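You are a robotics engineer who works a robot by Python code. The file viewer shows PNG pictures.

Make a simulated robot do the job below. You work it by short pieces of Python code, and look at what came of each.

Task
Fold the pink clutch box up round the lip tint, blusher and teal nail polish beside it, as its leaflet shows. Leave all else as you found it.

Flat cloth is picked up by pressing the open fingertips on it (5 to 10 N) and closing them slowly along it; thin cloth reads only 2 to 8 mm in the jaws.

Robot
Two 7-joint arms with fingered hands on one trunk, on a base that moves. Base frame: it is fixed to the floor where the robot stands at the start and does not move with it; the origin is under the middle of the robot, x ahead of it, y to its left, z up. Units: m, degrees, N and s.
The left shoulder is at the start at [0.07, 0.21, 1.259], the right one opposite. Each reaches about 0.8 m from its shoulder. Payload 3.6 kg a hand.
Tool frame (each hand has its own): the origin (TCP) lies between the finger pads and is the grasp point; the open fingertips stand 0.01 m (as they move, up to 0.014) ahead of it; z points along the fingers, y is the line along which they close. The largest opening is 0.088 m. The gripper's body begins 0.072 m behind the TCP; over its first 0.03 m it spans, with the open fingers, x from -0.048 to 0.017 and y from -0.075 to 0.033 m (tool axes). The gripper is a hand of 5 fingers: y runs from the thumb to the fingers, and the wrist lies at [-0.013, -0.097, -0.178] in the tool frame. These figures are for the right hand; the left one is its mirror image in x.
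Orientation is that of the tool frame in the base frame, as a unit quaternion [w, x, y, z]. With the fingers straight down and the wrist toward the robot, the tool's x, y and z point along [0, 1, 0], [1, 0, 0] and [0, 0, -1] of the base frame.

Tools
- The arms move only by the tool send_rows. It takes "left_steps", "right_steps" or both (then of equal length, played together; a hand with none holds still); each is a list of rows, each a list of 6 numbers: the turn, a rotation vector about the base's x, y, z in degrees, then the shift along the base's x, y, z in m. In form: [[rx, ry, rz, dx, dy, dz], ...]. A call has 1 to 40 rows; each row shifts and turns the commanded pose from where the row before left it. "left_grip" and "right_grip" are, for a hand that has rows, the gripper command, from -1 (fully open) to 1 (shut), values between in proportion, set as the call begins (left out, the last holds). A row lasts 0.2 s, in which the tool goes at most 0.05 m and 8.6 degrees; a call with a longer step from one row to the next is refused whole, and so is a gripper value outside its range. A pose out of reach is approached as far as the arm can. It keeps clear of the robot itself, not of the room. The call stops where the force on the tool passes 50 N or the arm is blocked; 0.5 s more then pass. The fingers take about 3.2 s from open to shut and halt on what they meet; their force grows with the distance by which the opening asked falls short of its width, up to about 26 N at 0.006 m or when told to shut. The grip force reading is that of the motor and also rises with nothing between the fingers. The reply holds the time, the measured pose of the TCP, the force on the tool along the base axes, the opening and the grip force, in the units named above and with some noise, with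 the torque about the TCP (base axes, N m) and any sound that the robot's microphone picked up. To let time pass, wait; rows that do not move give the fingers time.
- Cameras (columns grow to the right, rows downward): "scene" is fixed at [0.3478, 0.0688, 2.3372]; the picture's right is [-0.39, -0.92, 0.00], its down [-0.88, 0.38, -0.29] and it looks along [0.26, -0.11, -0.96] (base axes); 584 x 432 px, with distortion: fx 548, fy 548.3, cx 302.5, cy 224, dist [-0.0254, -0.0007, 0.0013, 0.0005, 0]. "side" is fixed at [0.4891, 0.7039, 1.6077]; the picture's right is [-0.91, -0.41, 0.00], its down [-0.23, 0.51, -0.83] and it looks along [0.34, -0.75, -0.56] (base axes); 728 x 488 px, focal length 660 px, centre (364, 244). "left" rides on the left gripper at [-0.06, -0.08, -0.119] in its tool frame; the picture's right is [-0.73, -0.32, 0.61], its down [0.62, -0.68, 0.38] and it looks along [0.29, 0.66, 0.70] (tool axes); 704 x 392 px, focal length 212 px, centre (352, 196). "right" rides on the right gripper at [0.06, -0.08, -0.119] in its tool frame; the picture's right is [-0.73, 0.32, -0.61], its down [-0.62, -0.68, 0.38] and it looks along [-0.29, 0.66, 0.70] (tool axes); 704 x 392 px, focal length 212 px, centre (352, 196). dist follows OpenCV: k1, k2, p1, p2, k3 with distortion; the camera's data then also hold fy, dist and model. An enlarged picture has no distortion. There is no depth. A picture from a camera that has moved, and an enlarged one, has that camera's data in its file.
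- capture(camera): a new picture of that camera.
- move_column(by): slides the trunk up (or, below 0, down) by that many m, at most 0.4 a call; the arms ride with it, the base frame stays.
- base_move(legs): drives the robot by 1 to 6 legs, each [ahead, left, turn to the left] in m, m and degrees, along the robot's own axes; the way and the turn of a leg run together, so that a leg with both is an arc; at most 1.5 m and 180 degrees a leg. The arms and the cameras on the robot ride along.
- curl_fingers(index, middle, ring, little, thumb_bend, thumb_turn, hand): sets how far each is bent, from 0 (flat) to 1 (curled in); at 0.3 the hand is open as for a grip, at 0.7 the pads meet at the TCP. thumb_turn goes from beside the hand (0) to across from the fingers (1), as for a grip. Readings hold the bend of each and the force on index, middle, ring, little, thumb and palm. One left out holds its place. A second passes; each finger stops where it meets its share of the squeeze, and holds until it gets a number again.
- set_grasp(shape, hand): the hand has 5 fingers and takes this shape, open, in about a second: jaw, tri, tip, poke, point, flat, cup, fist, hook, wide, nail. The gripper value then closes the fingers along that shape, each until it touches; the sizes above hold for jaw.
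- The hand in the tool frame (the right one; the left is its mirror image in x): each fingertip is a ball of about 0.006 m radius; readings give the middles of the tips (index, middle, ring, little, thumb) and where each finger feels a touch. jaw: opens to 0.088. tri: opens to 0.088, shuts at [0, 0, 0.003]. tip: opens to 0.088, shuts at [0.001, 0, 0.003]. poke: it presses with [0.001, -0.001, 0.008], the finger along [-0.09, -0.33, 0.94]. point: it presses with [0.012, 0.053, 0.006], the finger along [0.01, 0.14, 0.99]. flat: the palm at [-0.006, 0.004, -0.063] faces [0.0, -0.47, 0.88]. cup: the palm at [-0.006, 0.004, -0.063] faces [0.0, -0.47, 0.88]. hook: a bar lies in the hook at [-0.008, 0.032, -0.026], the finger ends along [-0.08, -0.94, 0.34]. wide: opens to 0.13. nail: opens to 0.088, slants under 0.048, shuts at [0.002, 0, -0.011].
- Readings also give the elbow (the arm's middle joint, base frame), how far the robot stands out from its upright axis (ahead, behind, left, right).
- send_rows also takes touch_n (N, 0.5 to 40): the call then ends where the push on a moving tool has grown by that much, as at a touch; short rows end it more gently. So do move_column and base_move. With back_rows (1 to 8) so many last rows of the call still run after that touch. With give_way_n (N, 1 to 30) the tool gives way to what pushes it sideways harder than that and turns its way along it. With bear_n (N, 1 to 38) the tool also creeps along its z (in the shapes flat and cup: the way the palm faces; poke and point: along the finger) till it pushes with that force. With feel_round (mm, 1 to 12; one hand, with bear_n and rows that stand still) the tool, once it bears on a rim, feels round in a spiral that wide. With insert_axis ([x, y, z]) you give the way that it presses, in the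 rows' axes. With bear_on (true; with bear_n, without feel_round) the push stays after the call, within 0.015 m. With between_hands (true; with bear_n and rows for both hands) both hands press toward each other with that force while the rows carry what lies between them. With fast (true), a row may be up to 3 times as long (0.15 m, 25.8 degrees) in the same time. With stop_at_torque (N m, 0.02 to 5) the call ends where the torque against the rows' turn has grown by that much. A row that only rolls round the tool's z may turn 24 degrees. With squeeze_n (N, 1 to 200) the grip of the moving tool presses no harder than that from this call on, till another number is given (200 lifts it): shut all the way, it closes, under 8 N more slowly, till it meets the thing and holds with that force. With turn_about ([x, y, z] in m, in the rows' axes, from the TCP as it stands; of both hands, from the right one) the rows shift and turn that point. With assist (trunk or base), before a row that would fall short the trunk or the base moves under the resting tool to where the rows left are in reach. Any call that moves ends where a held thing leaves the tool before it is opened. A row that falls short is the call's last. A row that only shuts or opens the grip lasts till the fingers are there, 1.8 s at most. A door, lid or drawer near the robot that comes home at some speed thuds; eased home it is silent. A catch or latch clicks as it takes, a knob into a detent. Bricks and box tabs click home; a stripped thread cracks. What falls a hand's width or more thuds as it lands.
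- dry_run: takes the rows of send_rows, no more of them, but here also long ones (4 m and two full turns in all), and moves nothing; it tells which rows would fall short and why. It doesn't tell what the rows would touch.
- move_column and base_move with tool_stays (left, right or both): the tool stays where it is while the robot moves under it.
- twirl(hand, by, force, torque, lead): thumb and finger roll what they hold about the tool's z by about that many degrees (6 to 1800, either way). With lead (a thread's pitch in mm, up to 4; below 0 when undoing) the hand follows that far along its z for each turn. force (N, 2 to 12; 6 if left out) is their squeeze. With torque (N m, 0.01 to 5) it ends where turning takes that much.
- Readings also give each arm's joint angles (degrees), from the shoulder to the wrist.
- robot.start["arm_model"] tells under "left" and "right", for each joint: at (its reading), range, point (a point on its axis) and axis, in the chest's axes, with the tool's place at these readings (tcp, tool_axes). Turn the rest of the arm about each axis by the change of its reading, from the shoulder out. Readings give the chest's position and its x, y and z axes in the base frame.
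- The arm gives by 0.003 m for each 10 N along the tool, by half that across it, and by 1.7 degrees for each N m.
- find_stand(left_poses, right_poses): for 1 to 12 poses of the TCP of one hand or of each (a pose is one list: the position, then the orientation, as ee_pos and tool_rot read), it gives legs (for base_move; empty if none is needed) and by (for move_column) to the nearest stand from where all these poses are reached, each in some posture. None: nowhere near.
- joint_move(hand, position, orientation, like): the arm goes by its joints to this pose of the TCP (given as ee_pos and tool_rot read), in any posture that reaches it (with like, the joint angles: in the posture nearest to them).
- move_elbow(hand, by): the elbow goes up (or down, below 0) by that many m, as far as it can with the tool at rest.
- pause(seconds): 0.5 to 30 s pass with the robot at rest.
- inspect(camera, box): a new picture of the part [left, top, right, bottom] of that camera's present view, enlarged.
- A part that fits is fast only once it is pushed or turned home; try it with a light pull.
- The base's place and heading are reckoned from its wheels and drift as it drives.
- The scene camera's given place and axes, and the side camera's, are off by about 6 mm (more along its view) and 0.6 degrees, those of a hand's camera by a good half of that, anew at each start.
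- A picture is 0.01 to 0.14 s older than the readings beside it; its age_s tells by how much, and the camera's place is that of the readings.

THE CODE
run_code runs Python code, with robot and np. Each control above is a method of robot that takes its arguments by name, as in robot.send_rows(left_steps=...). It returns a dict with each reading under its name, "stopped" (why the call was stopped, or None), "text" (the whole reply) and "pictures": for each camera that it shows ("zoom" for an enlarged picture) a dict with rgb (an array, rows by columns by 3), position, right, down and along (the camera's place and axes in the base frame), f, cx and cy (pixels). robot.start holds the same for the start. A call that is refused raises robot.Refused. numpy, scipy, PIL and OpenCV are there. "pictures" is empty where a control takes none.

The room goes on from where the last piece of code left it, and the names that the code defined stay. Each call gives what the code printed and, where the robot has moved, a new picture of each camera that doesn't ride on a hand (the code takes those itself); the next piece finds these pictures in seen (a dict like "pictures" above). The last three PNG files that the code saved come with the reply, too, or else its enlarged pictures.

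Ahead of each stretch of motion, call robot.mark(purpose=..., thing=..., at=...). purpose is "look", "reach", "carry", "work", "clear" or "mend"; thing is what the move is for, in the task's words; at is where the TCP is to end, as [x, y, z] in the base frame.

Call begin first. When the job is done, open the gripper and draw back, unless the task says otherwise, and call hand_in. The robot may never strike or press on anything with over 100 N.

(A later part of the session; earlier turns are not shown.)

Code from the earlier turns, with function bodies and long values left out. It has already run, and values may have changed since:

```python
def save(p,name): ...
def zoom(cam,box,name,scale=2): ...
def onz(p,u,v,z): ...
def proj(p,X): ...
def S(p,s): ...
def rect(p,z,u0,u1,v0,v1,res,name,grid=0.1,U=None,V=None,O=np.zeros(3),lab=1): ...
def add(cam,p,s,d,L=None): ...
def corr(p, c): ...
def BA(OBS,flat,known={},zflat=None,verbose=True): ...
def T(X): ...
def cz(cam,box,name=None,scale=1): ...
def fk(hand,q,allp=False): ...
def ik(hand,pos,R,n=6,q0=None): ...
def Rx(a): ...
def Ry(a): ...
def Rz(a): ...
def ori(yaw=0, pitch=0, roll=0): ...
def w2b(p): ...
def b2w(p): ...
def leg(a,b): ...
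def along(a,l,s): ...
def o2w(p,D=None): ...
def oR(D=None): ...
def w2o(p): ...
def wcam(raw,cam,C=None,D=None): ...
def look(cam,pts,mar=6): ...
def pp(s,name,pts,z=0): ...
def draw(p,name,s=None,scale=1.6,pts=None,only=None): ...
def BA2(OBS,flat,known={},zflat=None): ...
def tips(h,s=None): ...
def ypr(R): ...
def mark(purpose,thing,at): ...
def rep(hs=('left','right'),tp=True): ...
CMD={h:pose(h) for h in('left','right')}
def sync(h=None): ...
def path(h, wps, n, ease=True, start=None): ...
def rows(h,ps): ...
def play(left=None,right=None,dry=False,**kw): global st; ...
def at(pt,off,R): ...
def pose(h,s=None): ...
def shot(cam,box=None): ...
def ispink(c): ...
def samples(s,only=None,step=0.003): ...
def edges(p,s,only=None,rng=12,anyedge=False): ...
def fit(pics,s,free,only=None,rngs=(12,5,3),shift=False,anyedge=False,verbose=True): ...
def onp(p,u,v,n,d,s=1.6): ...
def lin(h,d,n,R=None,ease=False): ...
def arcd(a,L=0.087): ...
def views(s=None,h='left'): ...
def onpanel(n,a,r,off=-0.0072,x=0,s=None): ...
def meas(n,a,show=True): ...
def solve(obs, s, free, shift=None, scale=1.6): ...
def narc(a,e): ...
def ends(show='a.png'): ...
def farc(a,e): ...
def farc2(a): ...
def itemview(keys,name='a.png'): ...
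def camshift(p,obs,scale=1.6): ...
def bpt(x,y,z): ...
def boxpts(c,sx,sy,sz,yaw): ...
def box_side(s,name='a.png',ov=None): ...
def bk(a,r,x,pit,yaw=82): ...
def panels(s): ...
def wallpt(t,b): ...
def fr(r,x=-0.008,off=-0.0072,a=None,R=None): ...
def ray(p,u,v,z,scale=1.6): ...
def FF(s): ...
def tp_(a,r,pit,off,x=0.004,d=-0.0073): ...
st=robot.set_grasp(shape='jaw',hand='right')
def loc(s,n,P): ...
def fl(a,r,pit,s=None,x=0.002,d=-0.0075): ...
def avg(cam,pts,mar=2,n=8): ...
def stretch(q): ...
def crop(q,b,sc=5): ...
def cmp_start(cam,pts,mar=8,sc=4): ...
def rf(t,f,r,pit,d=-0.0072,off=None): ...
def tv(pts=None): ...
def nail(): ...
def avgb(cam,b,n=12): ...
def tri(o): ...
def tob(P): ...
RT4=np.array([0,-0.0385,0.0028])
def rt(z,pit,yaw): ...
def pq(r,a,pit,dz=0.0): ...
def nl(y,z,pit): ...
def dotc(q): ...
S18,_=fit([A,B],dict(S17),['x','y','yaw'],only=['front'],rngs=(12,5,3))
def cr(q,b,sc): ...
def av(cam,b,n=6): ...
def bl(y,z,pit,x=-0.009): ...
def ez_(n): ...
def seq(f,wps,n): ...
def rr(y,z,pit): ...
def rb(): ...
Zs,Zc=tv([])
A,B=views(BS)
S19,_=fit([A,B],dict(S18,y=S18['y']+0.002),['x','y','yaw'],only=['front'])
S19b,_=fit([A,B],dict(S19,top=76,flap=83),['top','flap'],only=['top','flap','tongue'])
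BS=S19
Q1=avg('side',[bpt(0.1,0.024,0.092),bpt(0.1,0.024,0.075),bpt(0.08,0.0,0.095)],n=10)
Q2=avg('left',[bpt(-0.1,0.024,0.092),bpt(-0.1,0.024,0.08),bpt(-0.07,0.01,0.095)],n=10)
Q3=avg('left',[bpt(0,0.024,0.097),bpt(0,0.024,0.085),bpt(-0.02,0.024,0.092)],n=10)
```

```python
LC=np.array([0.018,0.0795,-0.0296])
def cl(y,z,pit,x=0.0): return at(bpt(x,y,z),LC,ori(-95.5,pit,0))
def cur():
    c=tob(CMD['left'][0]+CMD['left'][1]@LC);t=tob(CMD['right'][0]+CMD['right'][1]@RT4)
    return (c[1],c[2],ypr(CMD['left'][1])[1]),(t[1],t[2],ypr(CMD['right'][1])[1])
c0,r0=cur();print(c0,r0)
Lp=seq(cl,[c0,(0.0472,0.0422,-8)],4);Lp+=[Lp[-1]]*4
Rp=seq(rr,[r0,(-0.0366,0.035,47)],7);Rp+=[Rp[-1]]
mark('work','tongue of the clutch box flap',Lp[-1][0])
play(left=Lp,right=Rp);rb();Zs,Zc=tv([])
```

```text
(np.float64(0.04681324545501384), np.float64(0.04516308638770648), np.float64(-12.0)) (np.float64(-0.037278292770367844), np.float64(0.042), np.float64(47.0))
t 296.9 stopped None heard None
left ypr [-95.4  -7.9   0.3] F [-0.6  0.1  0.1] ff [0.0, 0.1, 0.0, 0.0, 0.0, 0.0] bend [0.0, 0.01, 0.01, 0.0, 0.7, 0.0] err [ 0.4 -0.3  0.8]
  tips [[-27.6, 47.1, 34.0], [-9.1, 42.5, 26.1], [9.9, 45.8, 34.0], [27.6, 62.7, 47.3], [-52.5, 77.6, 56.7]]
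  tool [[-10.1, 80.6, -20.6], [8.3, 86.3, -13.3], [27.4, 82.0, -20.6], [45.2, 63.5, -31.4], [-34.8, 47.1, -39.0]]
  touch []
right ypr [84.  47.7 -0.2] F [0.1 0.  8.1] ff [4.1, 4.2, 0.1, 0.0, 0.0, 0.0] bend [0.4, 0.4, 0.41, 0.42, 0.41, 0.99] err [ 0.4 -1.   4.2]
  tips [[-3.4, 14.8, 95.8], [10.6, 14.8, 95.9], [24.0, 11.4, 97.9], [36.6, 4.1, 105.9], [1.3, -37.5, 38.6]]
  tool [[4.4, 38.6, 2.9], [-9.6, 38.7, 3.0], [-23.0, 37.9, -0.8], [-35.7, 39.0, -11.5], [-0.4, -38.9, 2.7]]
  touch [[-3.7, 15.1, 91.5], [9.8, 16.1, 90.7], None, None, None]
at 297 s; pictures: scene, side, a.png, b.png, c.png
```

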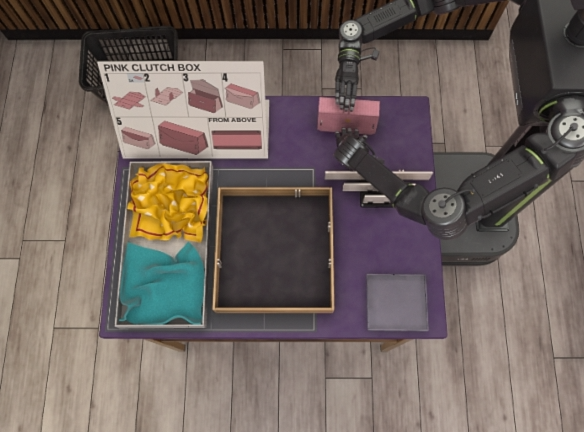

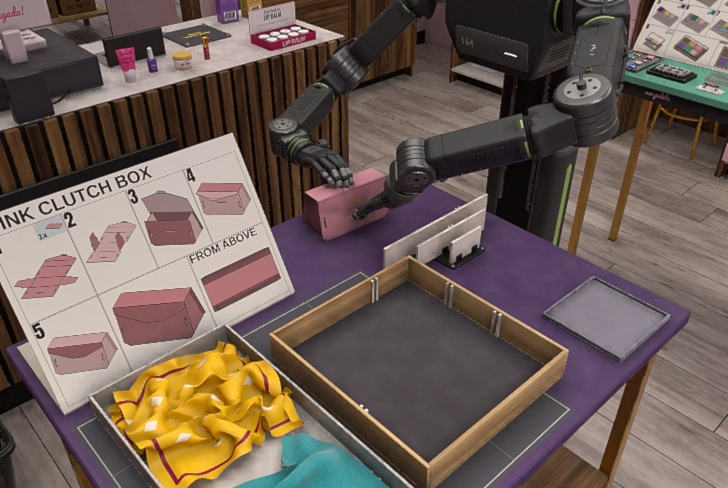

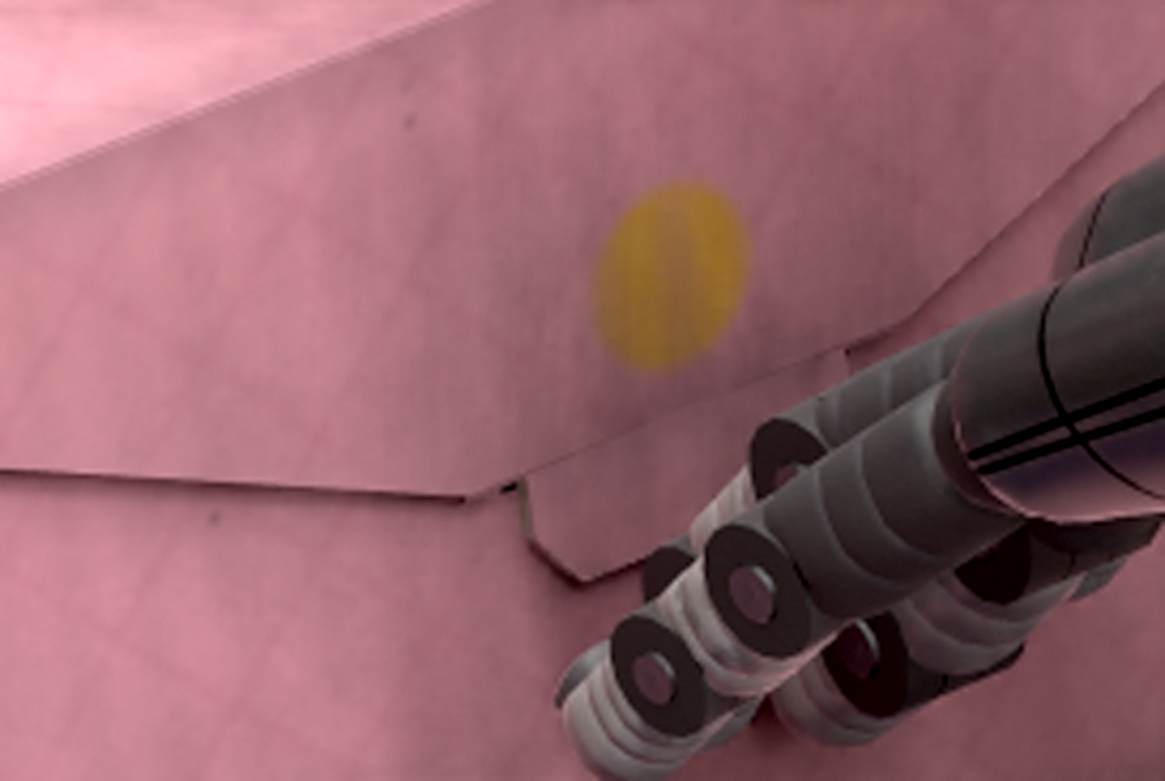

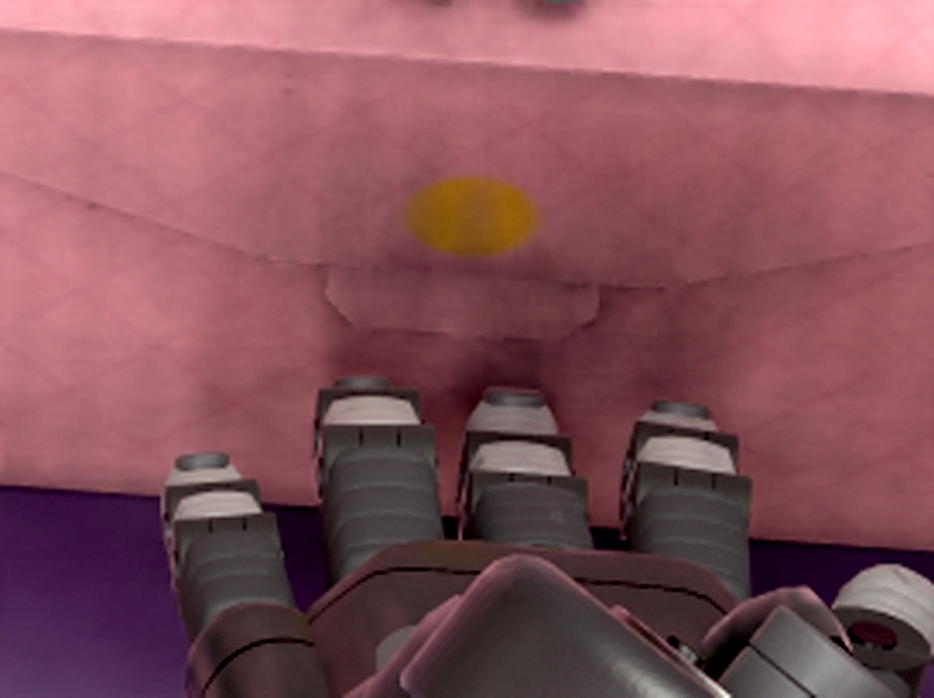

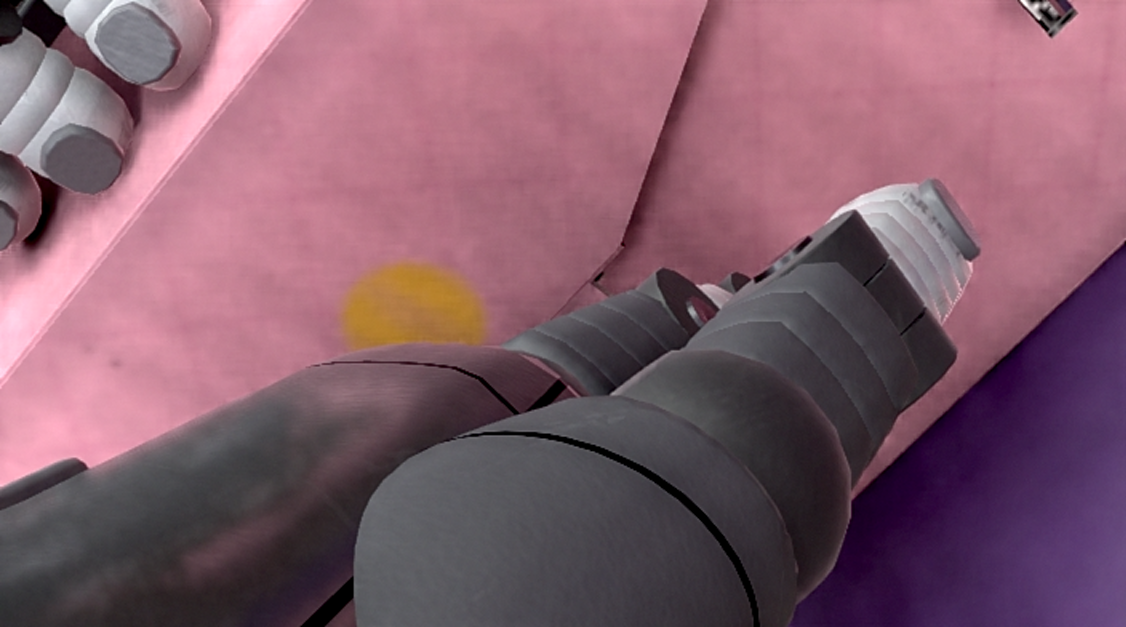

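```python
c0,r0=cur()
Rp=seq(rr,[r0,(-0.0360,0.0325,47)],3);Rp+=[Rp[-1]]
play(right=Rp);rb();Zs,Zc=tv([])
```

```text
t 298.4 stopped None heard None
left ypr [-95.4  -7.9   0.3] F [ 0.6  0.8 -0.3] ff [0.0, 0.4, 0.0, 0.0, 0.0, 0.0] bend [0.0, 0.01, 0.03, 0.0, 0.7, 0.0] err [ 0.3 -0.3  0.8]
  tips [[-27.7, 47.0, 34.0], [-9.2, 42.4, 26.1], [9.1, 50.1, 28.3], [27.5, 62.7, 47.3], [-52.6, 77.6, 56.7]]
  tool [[-10.1, 80.6, -20.6], [8.3, 86.3, -13.3], [26.7, 78.5, -14.4], [45.2, 63.5, -31.4], [-34.8, 47.1, -39.0]]
  touch [None, [-8.3, 47.6, 42.4], None, None, None]
right ypr [83.9 47.9 -0.1] F [ 1.  -0.4 10.4] ff [4.9, 6.2, 0.1, 0.0, 0.1, 0.1] bend [0.41, 0.41, 0.41, 0.42, 0.41, 0.99] err [ 1.  -1.5  5.9]
  tips [[-3.2, 15.5, 94.7], [11.4, 14.6, 94.5], [24.7, 11.3, 97.1], [37.3, 4.0, 105.2], [1.9, -37.4, 37.7]]
  tool [[4.9, 38.8, 3.7], [-9.7, 38.1, 3.3], [-23.0, 37.9, -0.8], [-35.7, 39.0, -11.5], [-0.4, -38.9, 2.7]]
  touch [[-2.7, 15.0, 90.3], [11.7, 16.8, 91.6], None, None, None]
at 298 s; pictures: scene, side, a.png, b.png, c.png
```

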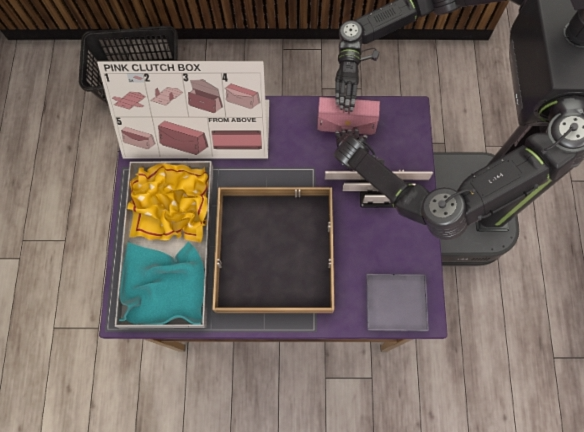

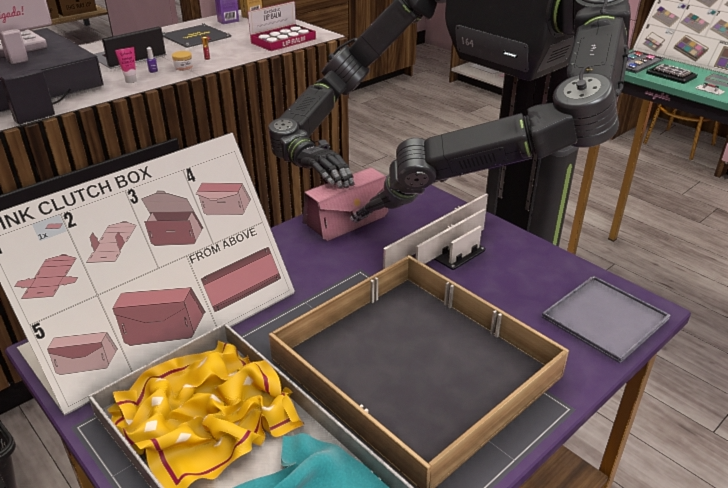

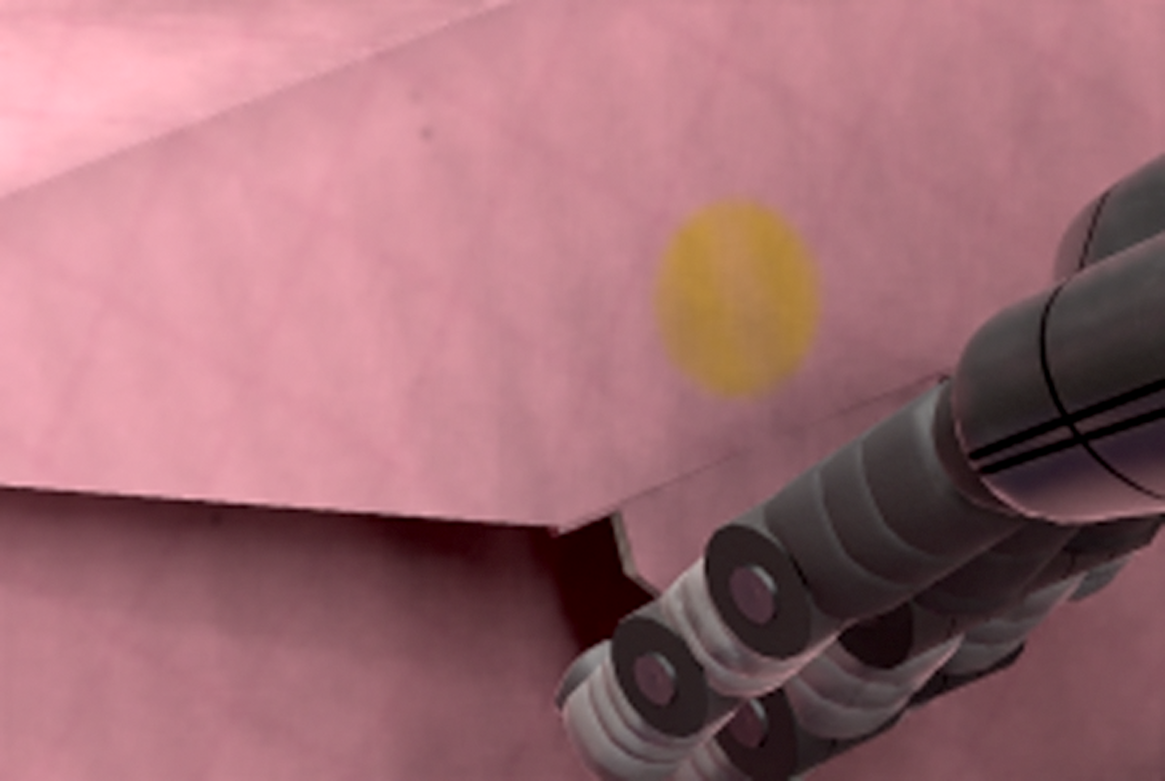

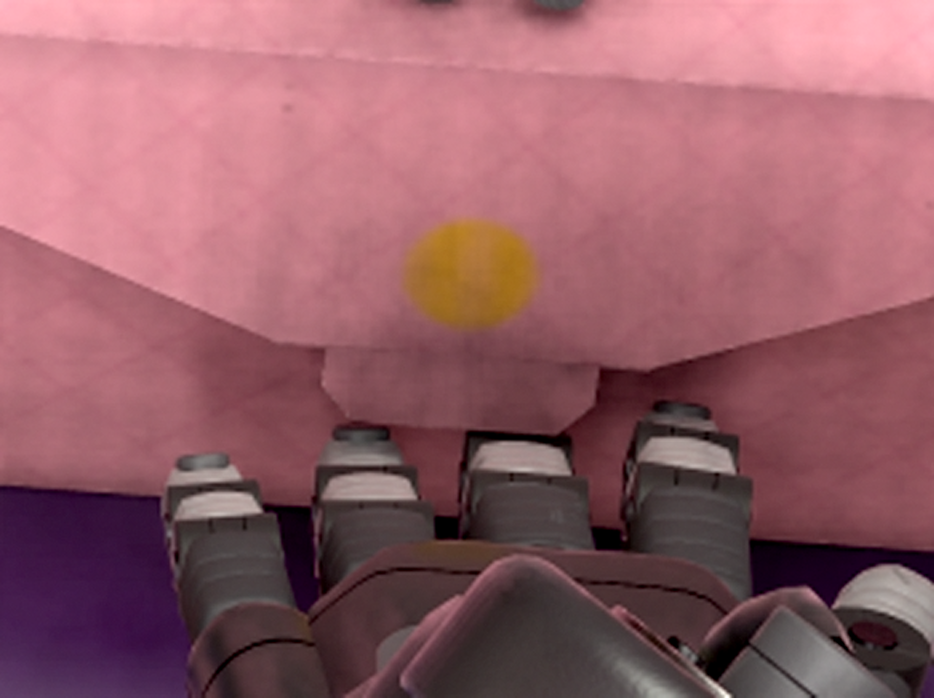

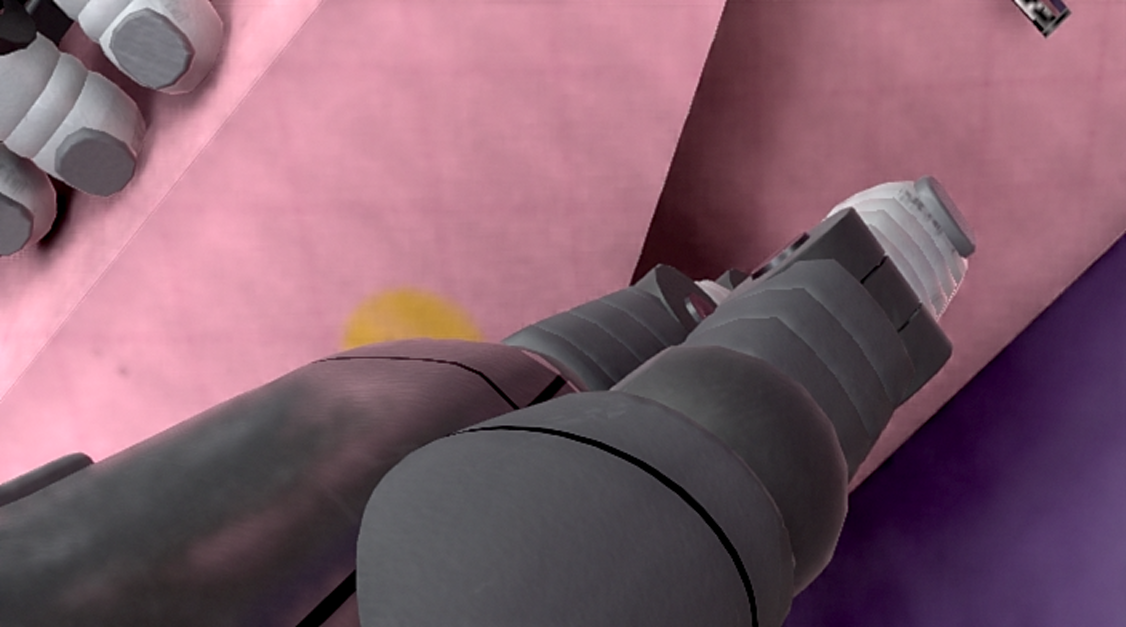

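```python
LC=LC-0.004*np.array([0,np.sin(np.radians(36)),-np.cos(np.radians(36))])
c0,r0=cur();print(c0,r0)
Lp=seq(cl,[c0,(0.0472,0.0462,3)],6);Lp+=[Lp[-1]]
play(left=Lp);rb();Zs,Zc=tv([])
```

```text
(np.float64(0.04997862812447805), np.float64(0.03932264079864539), np.float64(-8.0)) (np.float64(-0.036000000000000004), np.float64(0.032499999999999994), np.float64(47.0))
t 300.3 stopped None heard None
left ypr [-95.2   2.8   0.2] F [-0.8  5.8 -2.2] ff [0.0, 6.3, 0.0, 0.1, 0.0, 0.0] bend [0.0, 0.02, 0.04, 0.0, 0.7, 0.0] err [-0.9  2.1  0.1]
  tips [[-28.8, 45.3, 40.4], [-10.1, 40.2, 32.8], [8.2, 48.9, 33.0], [26.4, 63.3, 50.5], [-53.7, 79.5, 57.1]]
  tool [[-10.1, 80.6, -20.6], [8.5, 85.5, -12.7], [26.9, 76.9, -13.3], [45.2, 63.5, -31.4], [-34.8, 47.1, -39.0]]
  touch [None, [-10.4, 33.2, 33.4], None, None, None]
right ypr [83.9 47.9 -0.3] F [ 0.6 -3.2 13.1] ff [5.2, 6.9, 0.0, 0.0, 0.3, 0.1] bend [0.42, 0.41, 0.41, 0.42, 0.4, 0.99] err [1.2 0.1 6.1]
  tips [[-3.2, 15.3, 94.4], [11.6, 16.2, 94.7], [24.8, 12.9, 97.4], [37.4, 5.6, 105.5], [2.1, -35.7, 37.9]]
  tool [[5.1, 37.2, 2.7], [-9.7, 38.1, 3.3], [-23.0, 37.9, -0.8], [-35.7, 39.0, -11.5], [-0.4, -38.9, 2.7]]
  touch [[-3.6, 16.4, 90.3], [12.7, 17.8, 90.2], None, None, [1.7, -29.8, 36.5]]
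at 300 s; pictures: scene, side, a.png, b.png, c.png
```

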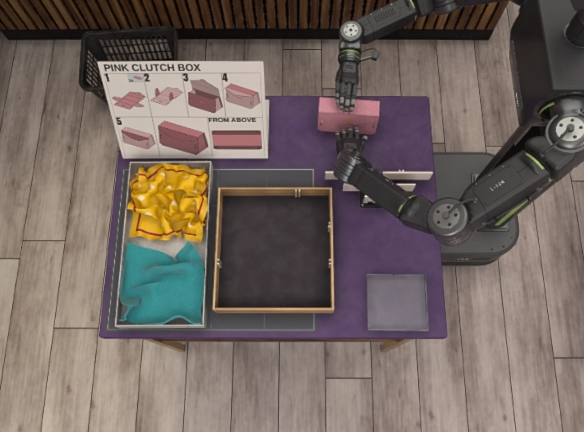

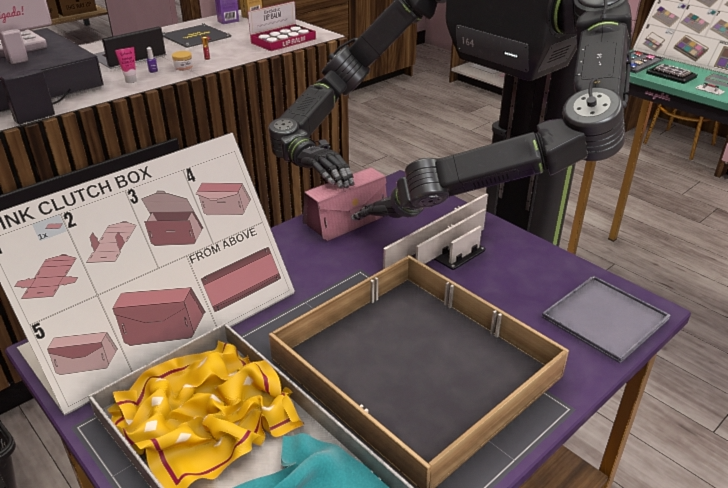

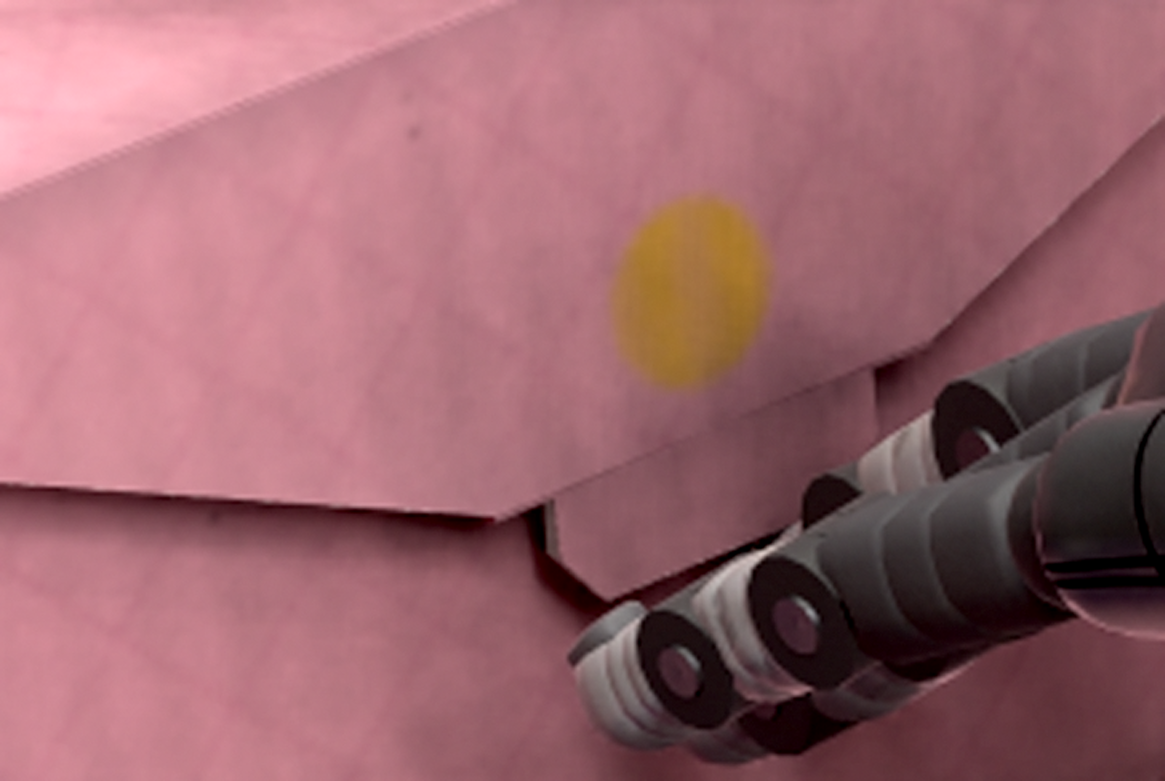

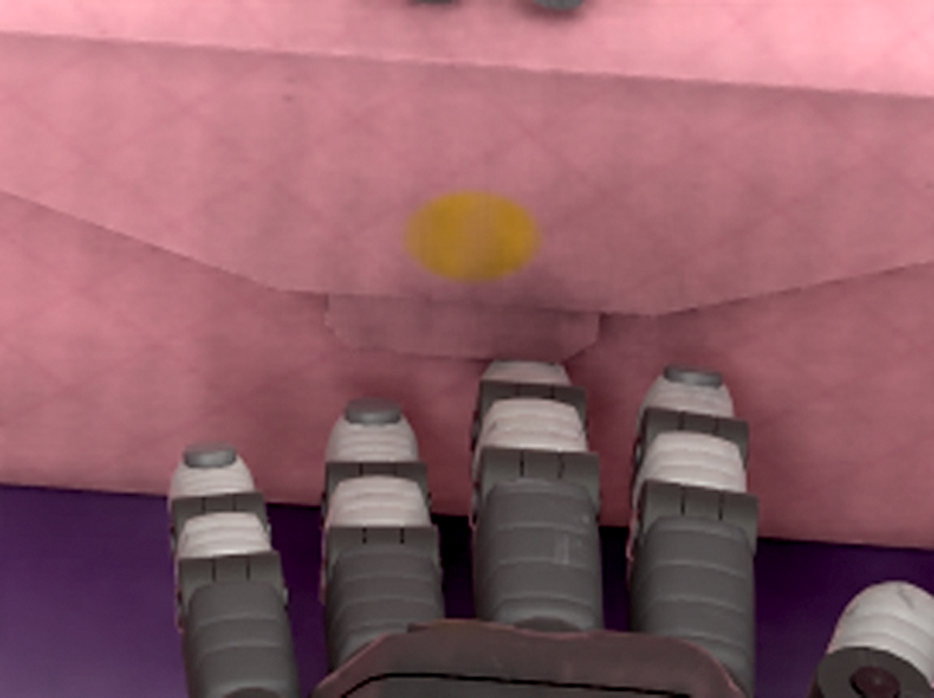

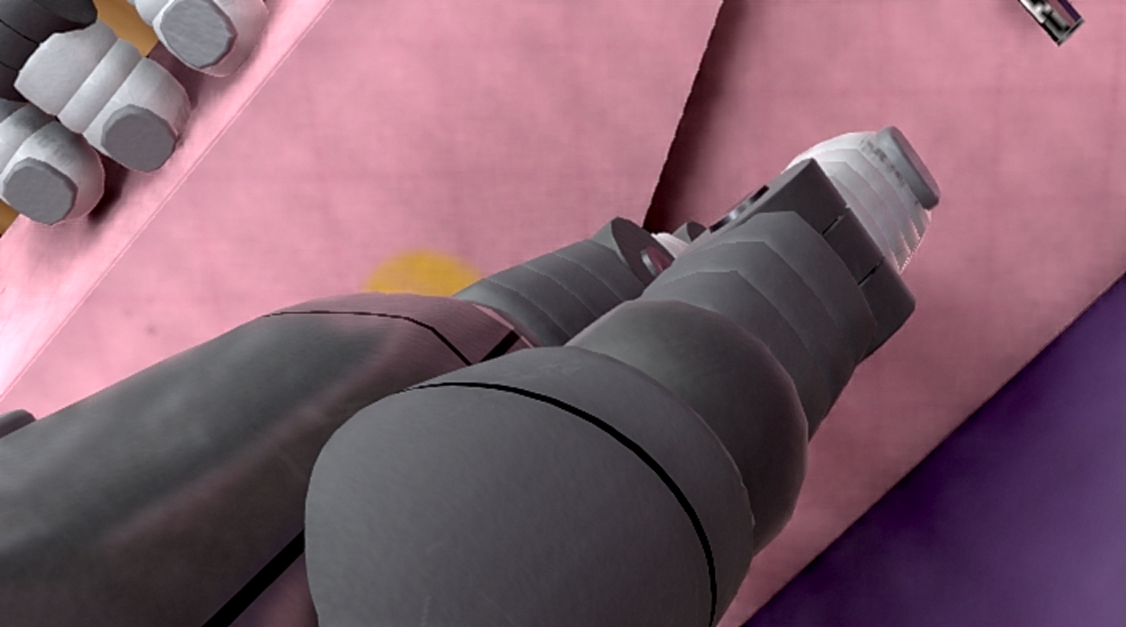

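```python
LM2=np.array([0.0085,0.0855,-0.0127])
def ml(y,z,pit,x=-0.002): return at(bpt(x,y,z),LM2,ori(-95.5,pit,0))
def cur():
    c=tob(CMD['left'][0]+CMD['left'][1]@LM2);t=tob(CMD['right'][0]+CMD['right'][1]@RT4)
    return (c[1],c[2],ypr(CMD['left'][1])[1],c[0]),(t[1],t[2],ypr(CMD['right'][1])[1])
c0,r0=cur();print(np.round(c0,4),np.round(r0,4))
Lp=seq(ml,[c0,(0.0385,0.0335,10,-0.003),(0.0368,0.0380,15,-0.002)],7);Lp+=[Lp[-1]]
play(left=Lp);rb();Zs,Zc=tv([])
```

```text
[ 0.0381  0.033   3.     -0.0095] [-0.036   0.0325 47.    ]
t 302.5 stopped None heard None
left ypr [-95.8  14.5  -0.1] F [-1.8  4.7 -7. ] ff [0.1, 9.8, 0.1, 0.0, 0.0, 0.0] bend [0.0, 0.02, 0.01, 0.0, 0.7, 0.0] err [-2.2  2.5 -2.6]
  tips [[-23.2, 45.7, 41.1], [-2.8, 38.4, 38.9], [13.8, 45.8, 37.2], [32.2, 64.8, 47.3], [-47.8, 82.8, 50.6]]
  tool [[-10.1, 80.6, -20.6], [10.3, 87.0, -16.6], [26.9, 79.4, -16.9], [45.2, 63.5, -31.4], [-34.8, 47.1, -39.0]]
  touch [None, [-2.1, 42.4, 51.9], None, None, None]
right ypr [83.8 48.  -0.2] F [ 2.2 -3.7 12.1] ff [4.4, 7.2, 0.1, 0.0, 0.6, 0.0] bend [0.41, 0.41, 0.41, 0.42, 0.41, 0.99] err [ 2.1 -2.1  5. ]
  tips [[-1.6, 13.6, 94.3], [12.6, 14.0, 93.6], [25.8, 10.6, 96.3], [38.4, 3.3, 104.3], [2.9, -38.0, 36.8]]
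  tool [[4.4, 38.3, 2.5], [-9.7, 38.1, 3.3], [-23.0, 37.9, -0.8], [-35.7, 39.0, -11.5], [-0.4, -38.9, 2.7]]
  touch [[-1.6, 13.9, 88.9], [12.7, 16.9, 89.7], None, None, [3.1, -31.2, 35.1]]
at 303 s; pictures: scene, side, a.png, b.png, c.png
```

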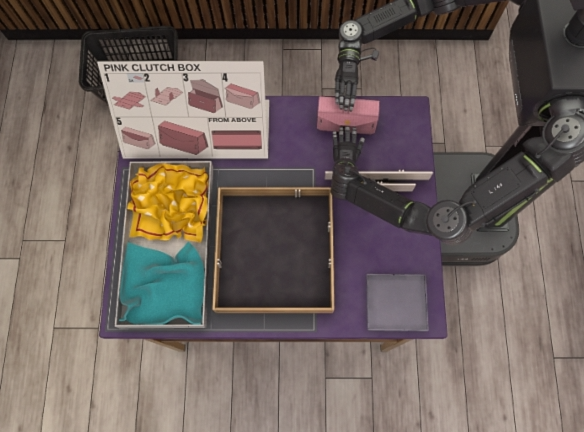

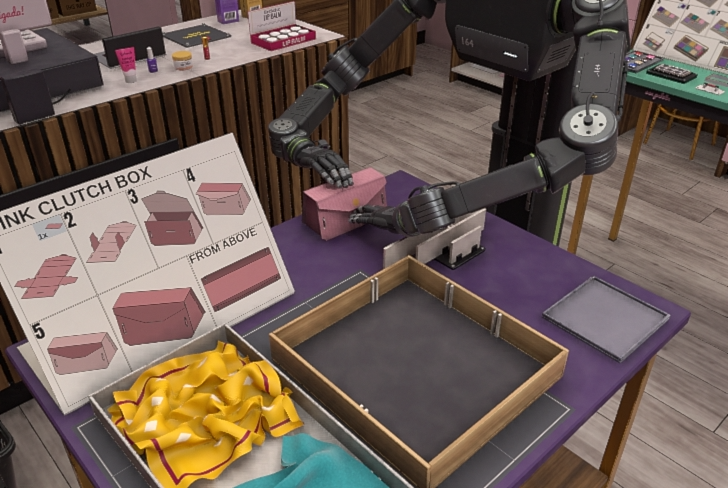

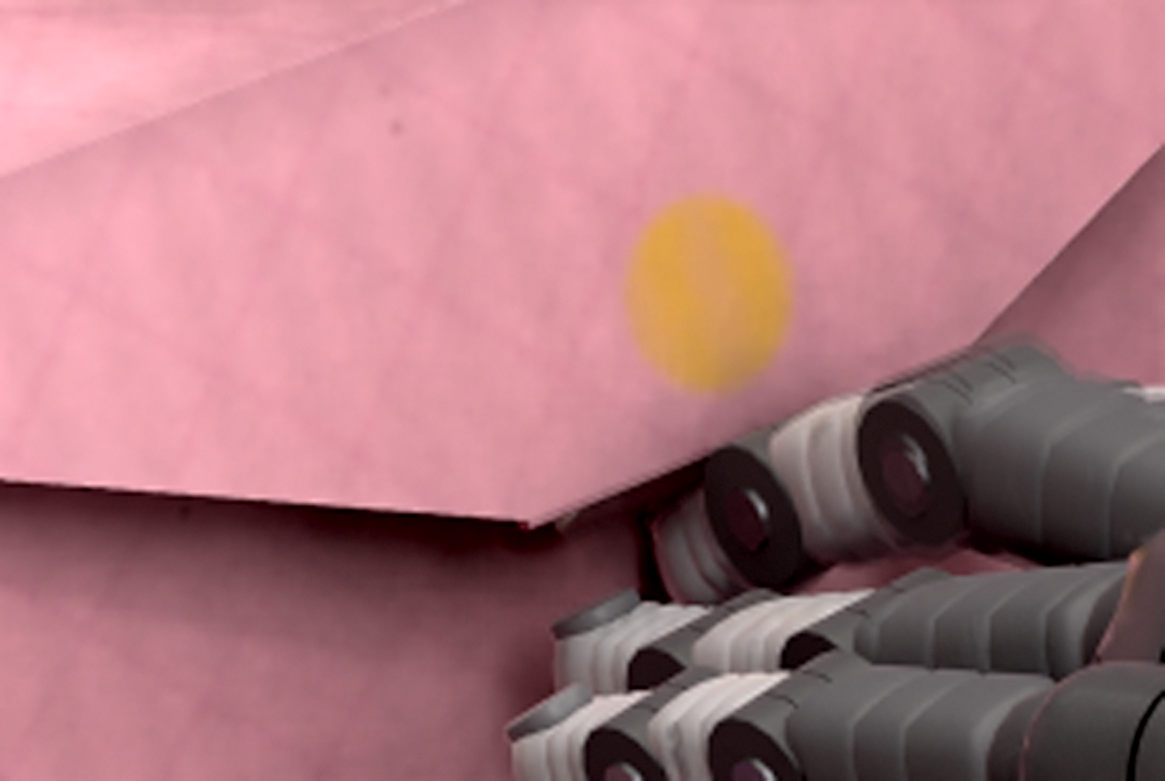

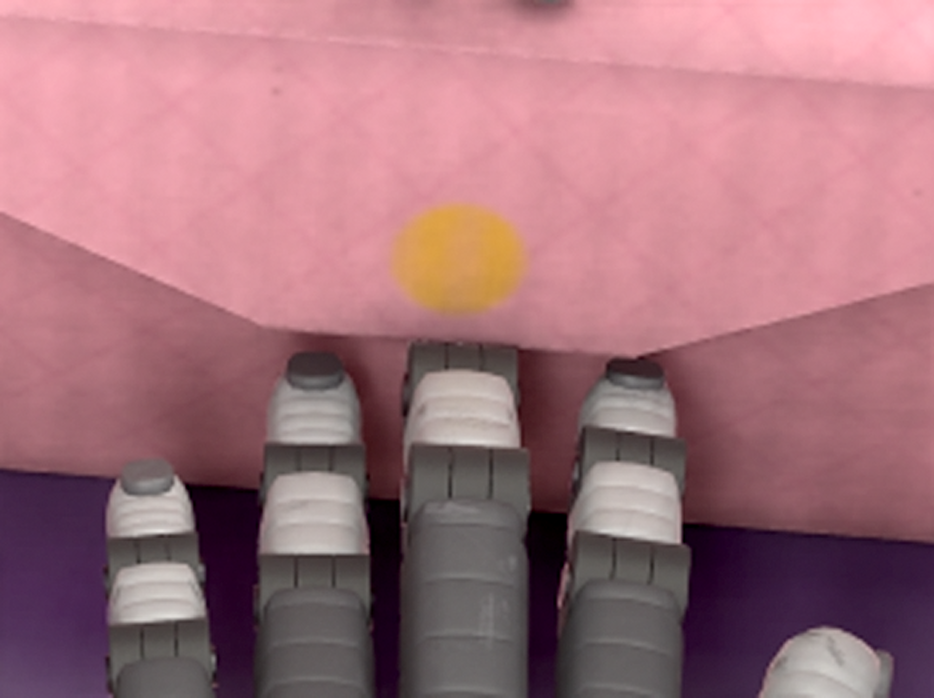

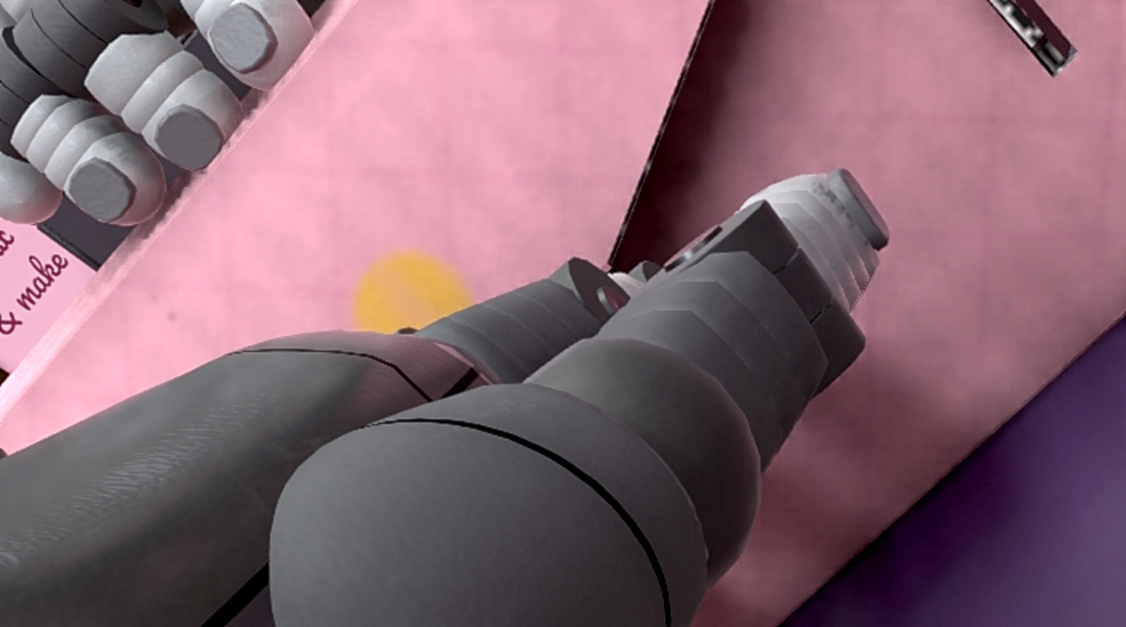

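```python
def gam(q,g=0.5):
    im=np.asarray(q['rgb'],float);lo,hi=np.percentile(im,[0.2,99.5]);return dict(q,rgb=np.clip((im-lo)/(hi-lo),0,1)**g*255)
def tz(pts=None):
    Q=avg('side',[bpt(0.024,0.04,0.056),bpt(0.024,0.03,0.04),bpt(-0.005,0.042,0.05)],n=16);draw(gam(Q),'d.png',pts=pts);return Q
Q1=tz()
for nm,(u1,v1),(u2,v2) in [('flap far corner',(530,522),(262,326))]:
    print(nm,np.round(tob(tri([(Zs,u1,v1),(Zc,u2,v2)]))*1000,1))
A,B=views(BS)
S20,_=fit([A,B],S19,['x','y','yaw'],only=['front'])
S20b,_=fit([A,B],dict(S20,top=80,flap=65),['top','flap'],only=['top','flap'])
draw(A,'a.png',S20b,only=['front','top','flap'])
print(tob(Q1['position']))
```

```text
flap far corner [23.  42.5 52.4]
n [49, 84] med 0.41 {'x': 0.0157, 'y': -0.0064, 'yaw': -6.0823} shift []
n [50, 40] med 0.75 {'top': 82.5247, 'flap': 58.5541} shift []
[0.701  0.9544 0.7505]
at 303 s; pictures: d.png, a.png
```

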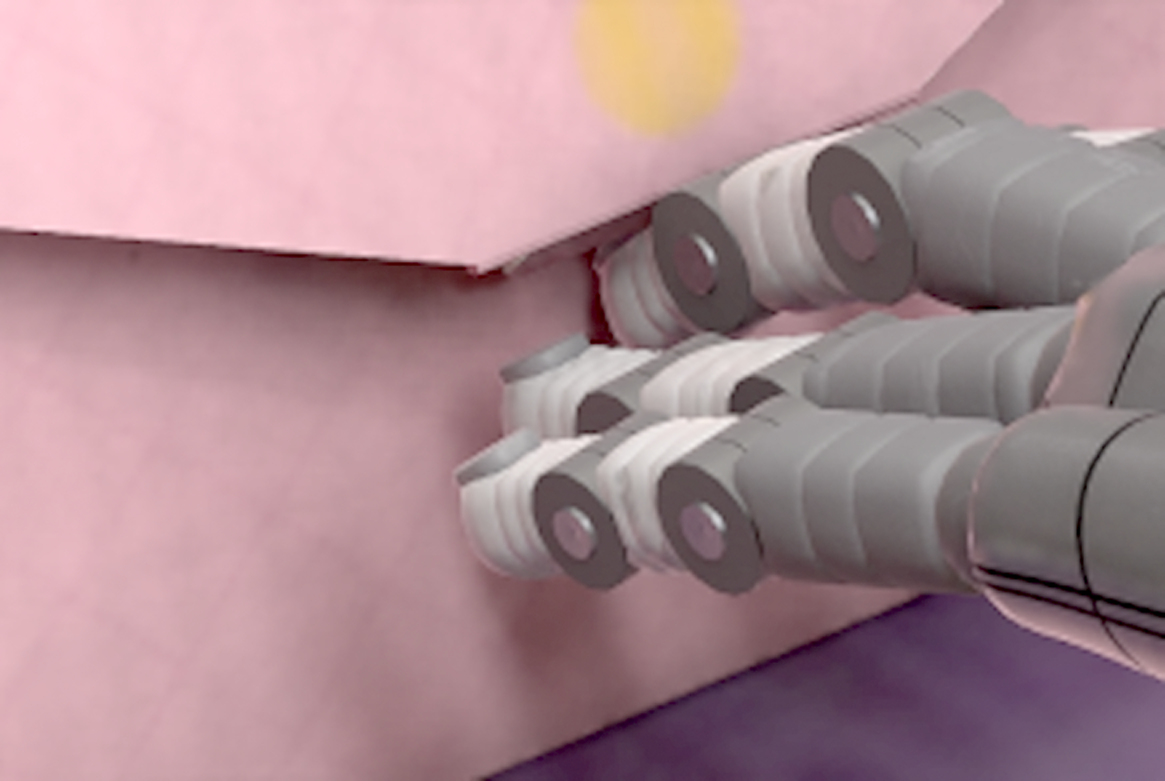

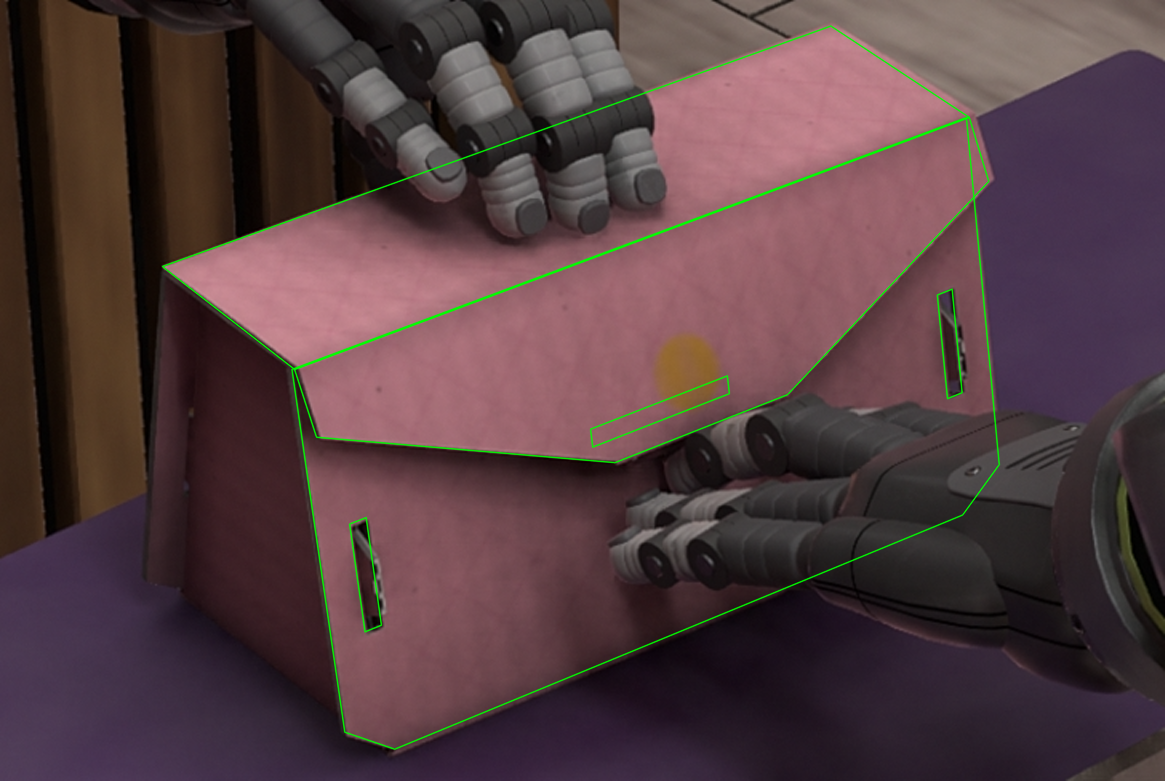

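```python
LM2=np.array([0.0095,0.087,-0.0166])
c0,r0=cur();print(np.round(c0,4))
def ballp(f,sg):
    f,sg=np.radians([f,sg]);tip=np.array([23.2,88.5])+40.5*np.array([np.cos(f),-np.sin(f)])+10.7*np.array([-np.cos(sg),-np.sin(sg)])
    b=tip+1.3*np.array([-np.cos(sg),-np.sin(sg)])+7.2*np.array([np.sin(sg),-np.cos(sg)])
    d=np.array([23.2,88.5])-tip;d/=np.linalg.norm(d)
    return (b+3.8*d)/1000
ss=ez_(10);off=np.array(c0[:2])-ballp(62,43);print(off)
W=[(*(ballp(62-38*s,43-7*s)+off*(1-s)),15+7*s*s,c0[3]) for s in ss];print(np.round(W,4))
Lp=[ml(*w) for w in W];Lp+=[Lp[-1]]
play(left=Lp,dry=True)
mark('work','tongue of the clutch box flap',Lp[-1][0])
play(left=Lp);rb();Zs,Zc=tv([])
```

```text
[ 0.0364  0.0422 15.     -0.001 ]
[-0.001  -0.0008]
[[ 0.0377  0.043  15.0287 -0.001 ]
 [ 0.0395  0.0443 15.1617 -0.001 ]
 [ 0.0415  0.0461 15.4659 -0.001 ]
 [ 0.0436  0.0481 15.9896 -0.001 ]
 [ 0.0456  0.0505 16.75   -0.001 ]
 [ 0.0475  0.053  17.7256 -0.001 ]
 [ 0.049   0.0556 18.8539 -0.001 ]
 [ 0.0503  0.058  20.0337 -0.001 ]
 [ 0.0512  0.06   21.1327 -0.001 ]
 [ 0.0518  0.0615 22.     -0.001 ]]
every row is in reach
left fingertips at the last pose, as now bent (base frame): [[0.938, -0.337, 0.924], [0.954, -0.322, 0.923], [0.955, -0.304, 0.92], [0.945, -0.278, 0.926], [0.893, -0.341, 0.928]]
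t 305.8 stopped None heard None
left ypr [-95.4  21.8  -0.1] F [-0.2  6.3 -3. ] ff [0.0, 7.1, 0.1, 0.1, 0.0, 0.0] bend [0.0, 0.0, 0.01, 0.0, 0.7, 0.0] err [-1.2  2.4 -0.9]
  tips [[-21.6, 61.4, 61.8], [-2.5, 51.0, 64.0], [15.4, 61.3, 57.8], [33.6, 81.6, 65.3], [-46.4, 99.2, 66.4]]
  tool [[-10.1, 80.6, -20.6], [8.9, 91.2, -18.8], [26.9, 79.4, -16.9], [45.2, 63.5, -31.4], [-34.8, 47.1, -39.0]]
  touch [None, [-2.5, 60.6, 73.2], None, None, None]
right ypr [83.8 48.  -0.2] F [ 0.1 -4.7 11.6] ff [4.7, 7.0, 0.1, 0.0, 0.9, 0.1] bend [0.41, 0.41, 0.41, 0.42, 0.4, 0.99] err [ 1.4 -2.   6.5]
  tips [[-2.3, 13.7, 95.8], [11.8, 14.0, 95.1], [25.1, 10.7, 97.8], [37.7, 3.4, 105.8], [2.2, -37.9, 38.3]]
  tool [[4.4, 38.3, 2.5], [-9.7, 38.1, 3.3], [-23.0, 37.9, -0.8], [-35.7, 39.0, -11.5], [-0.4, -38.9, 2.7]]
  touch [[-2.9, 13.9, 91.2], [11.4, 16.5, 90.2], None, None, [1.6, -32.1, 38.0]]
at 306 s; pictures: scene, side, a.png, b.png, c.png
```

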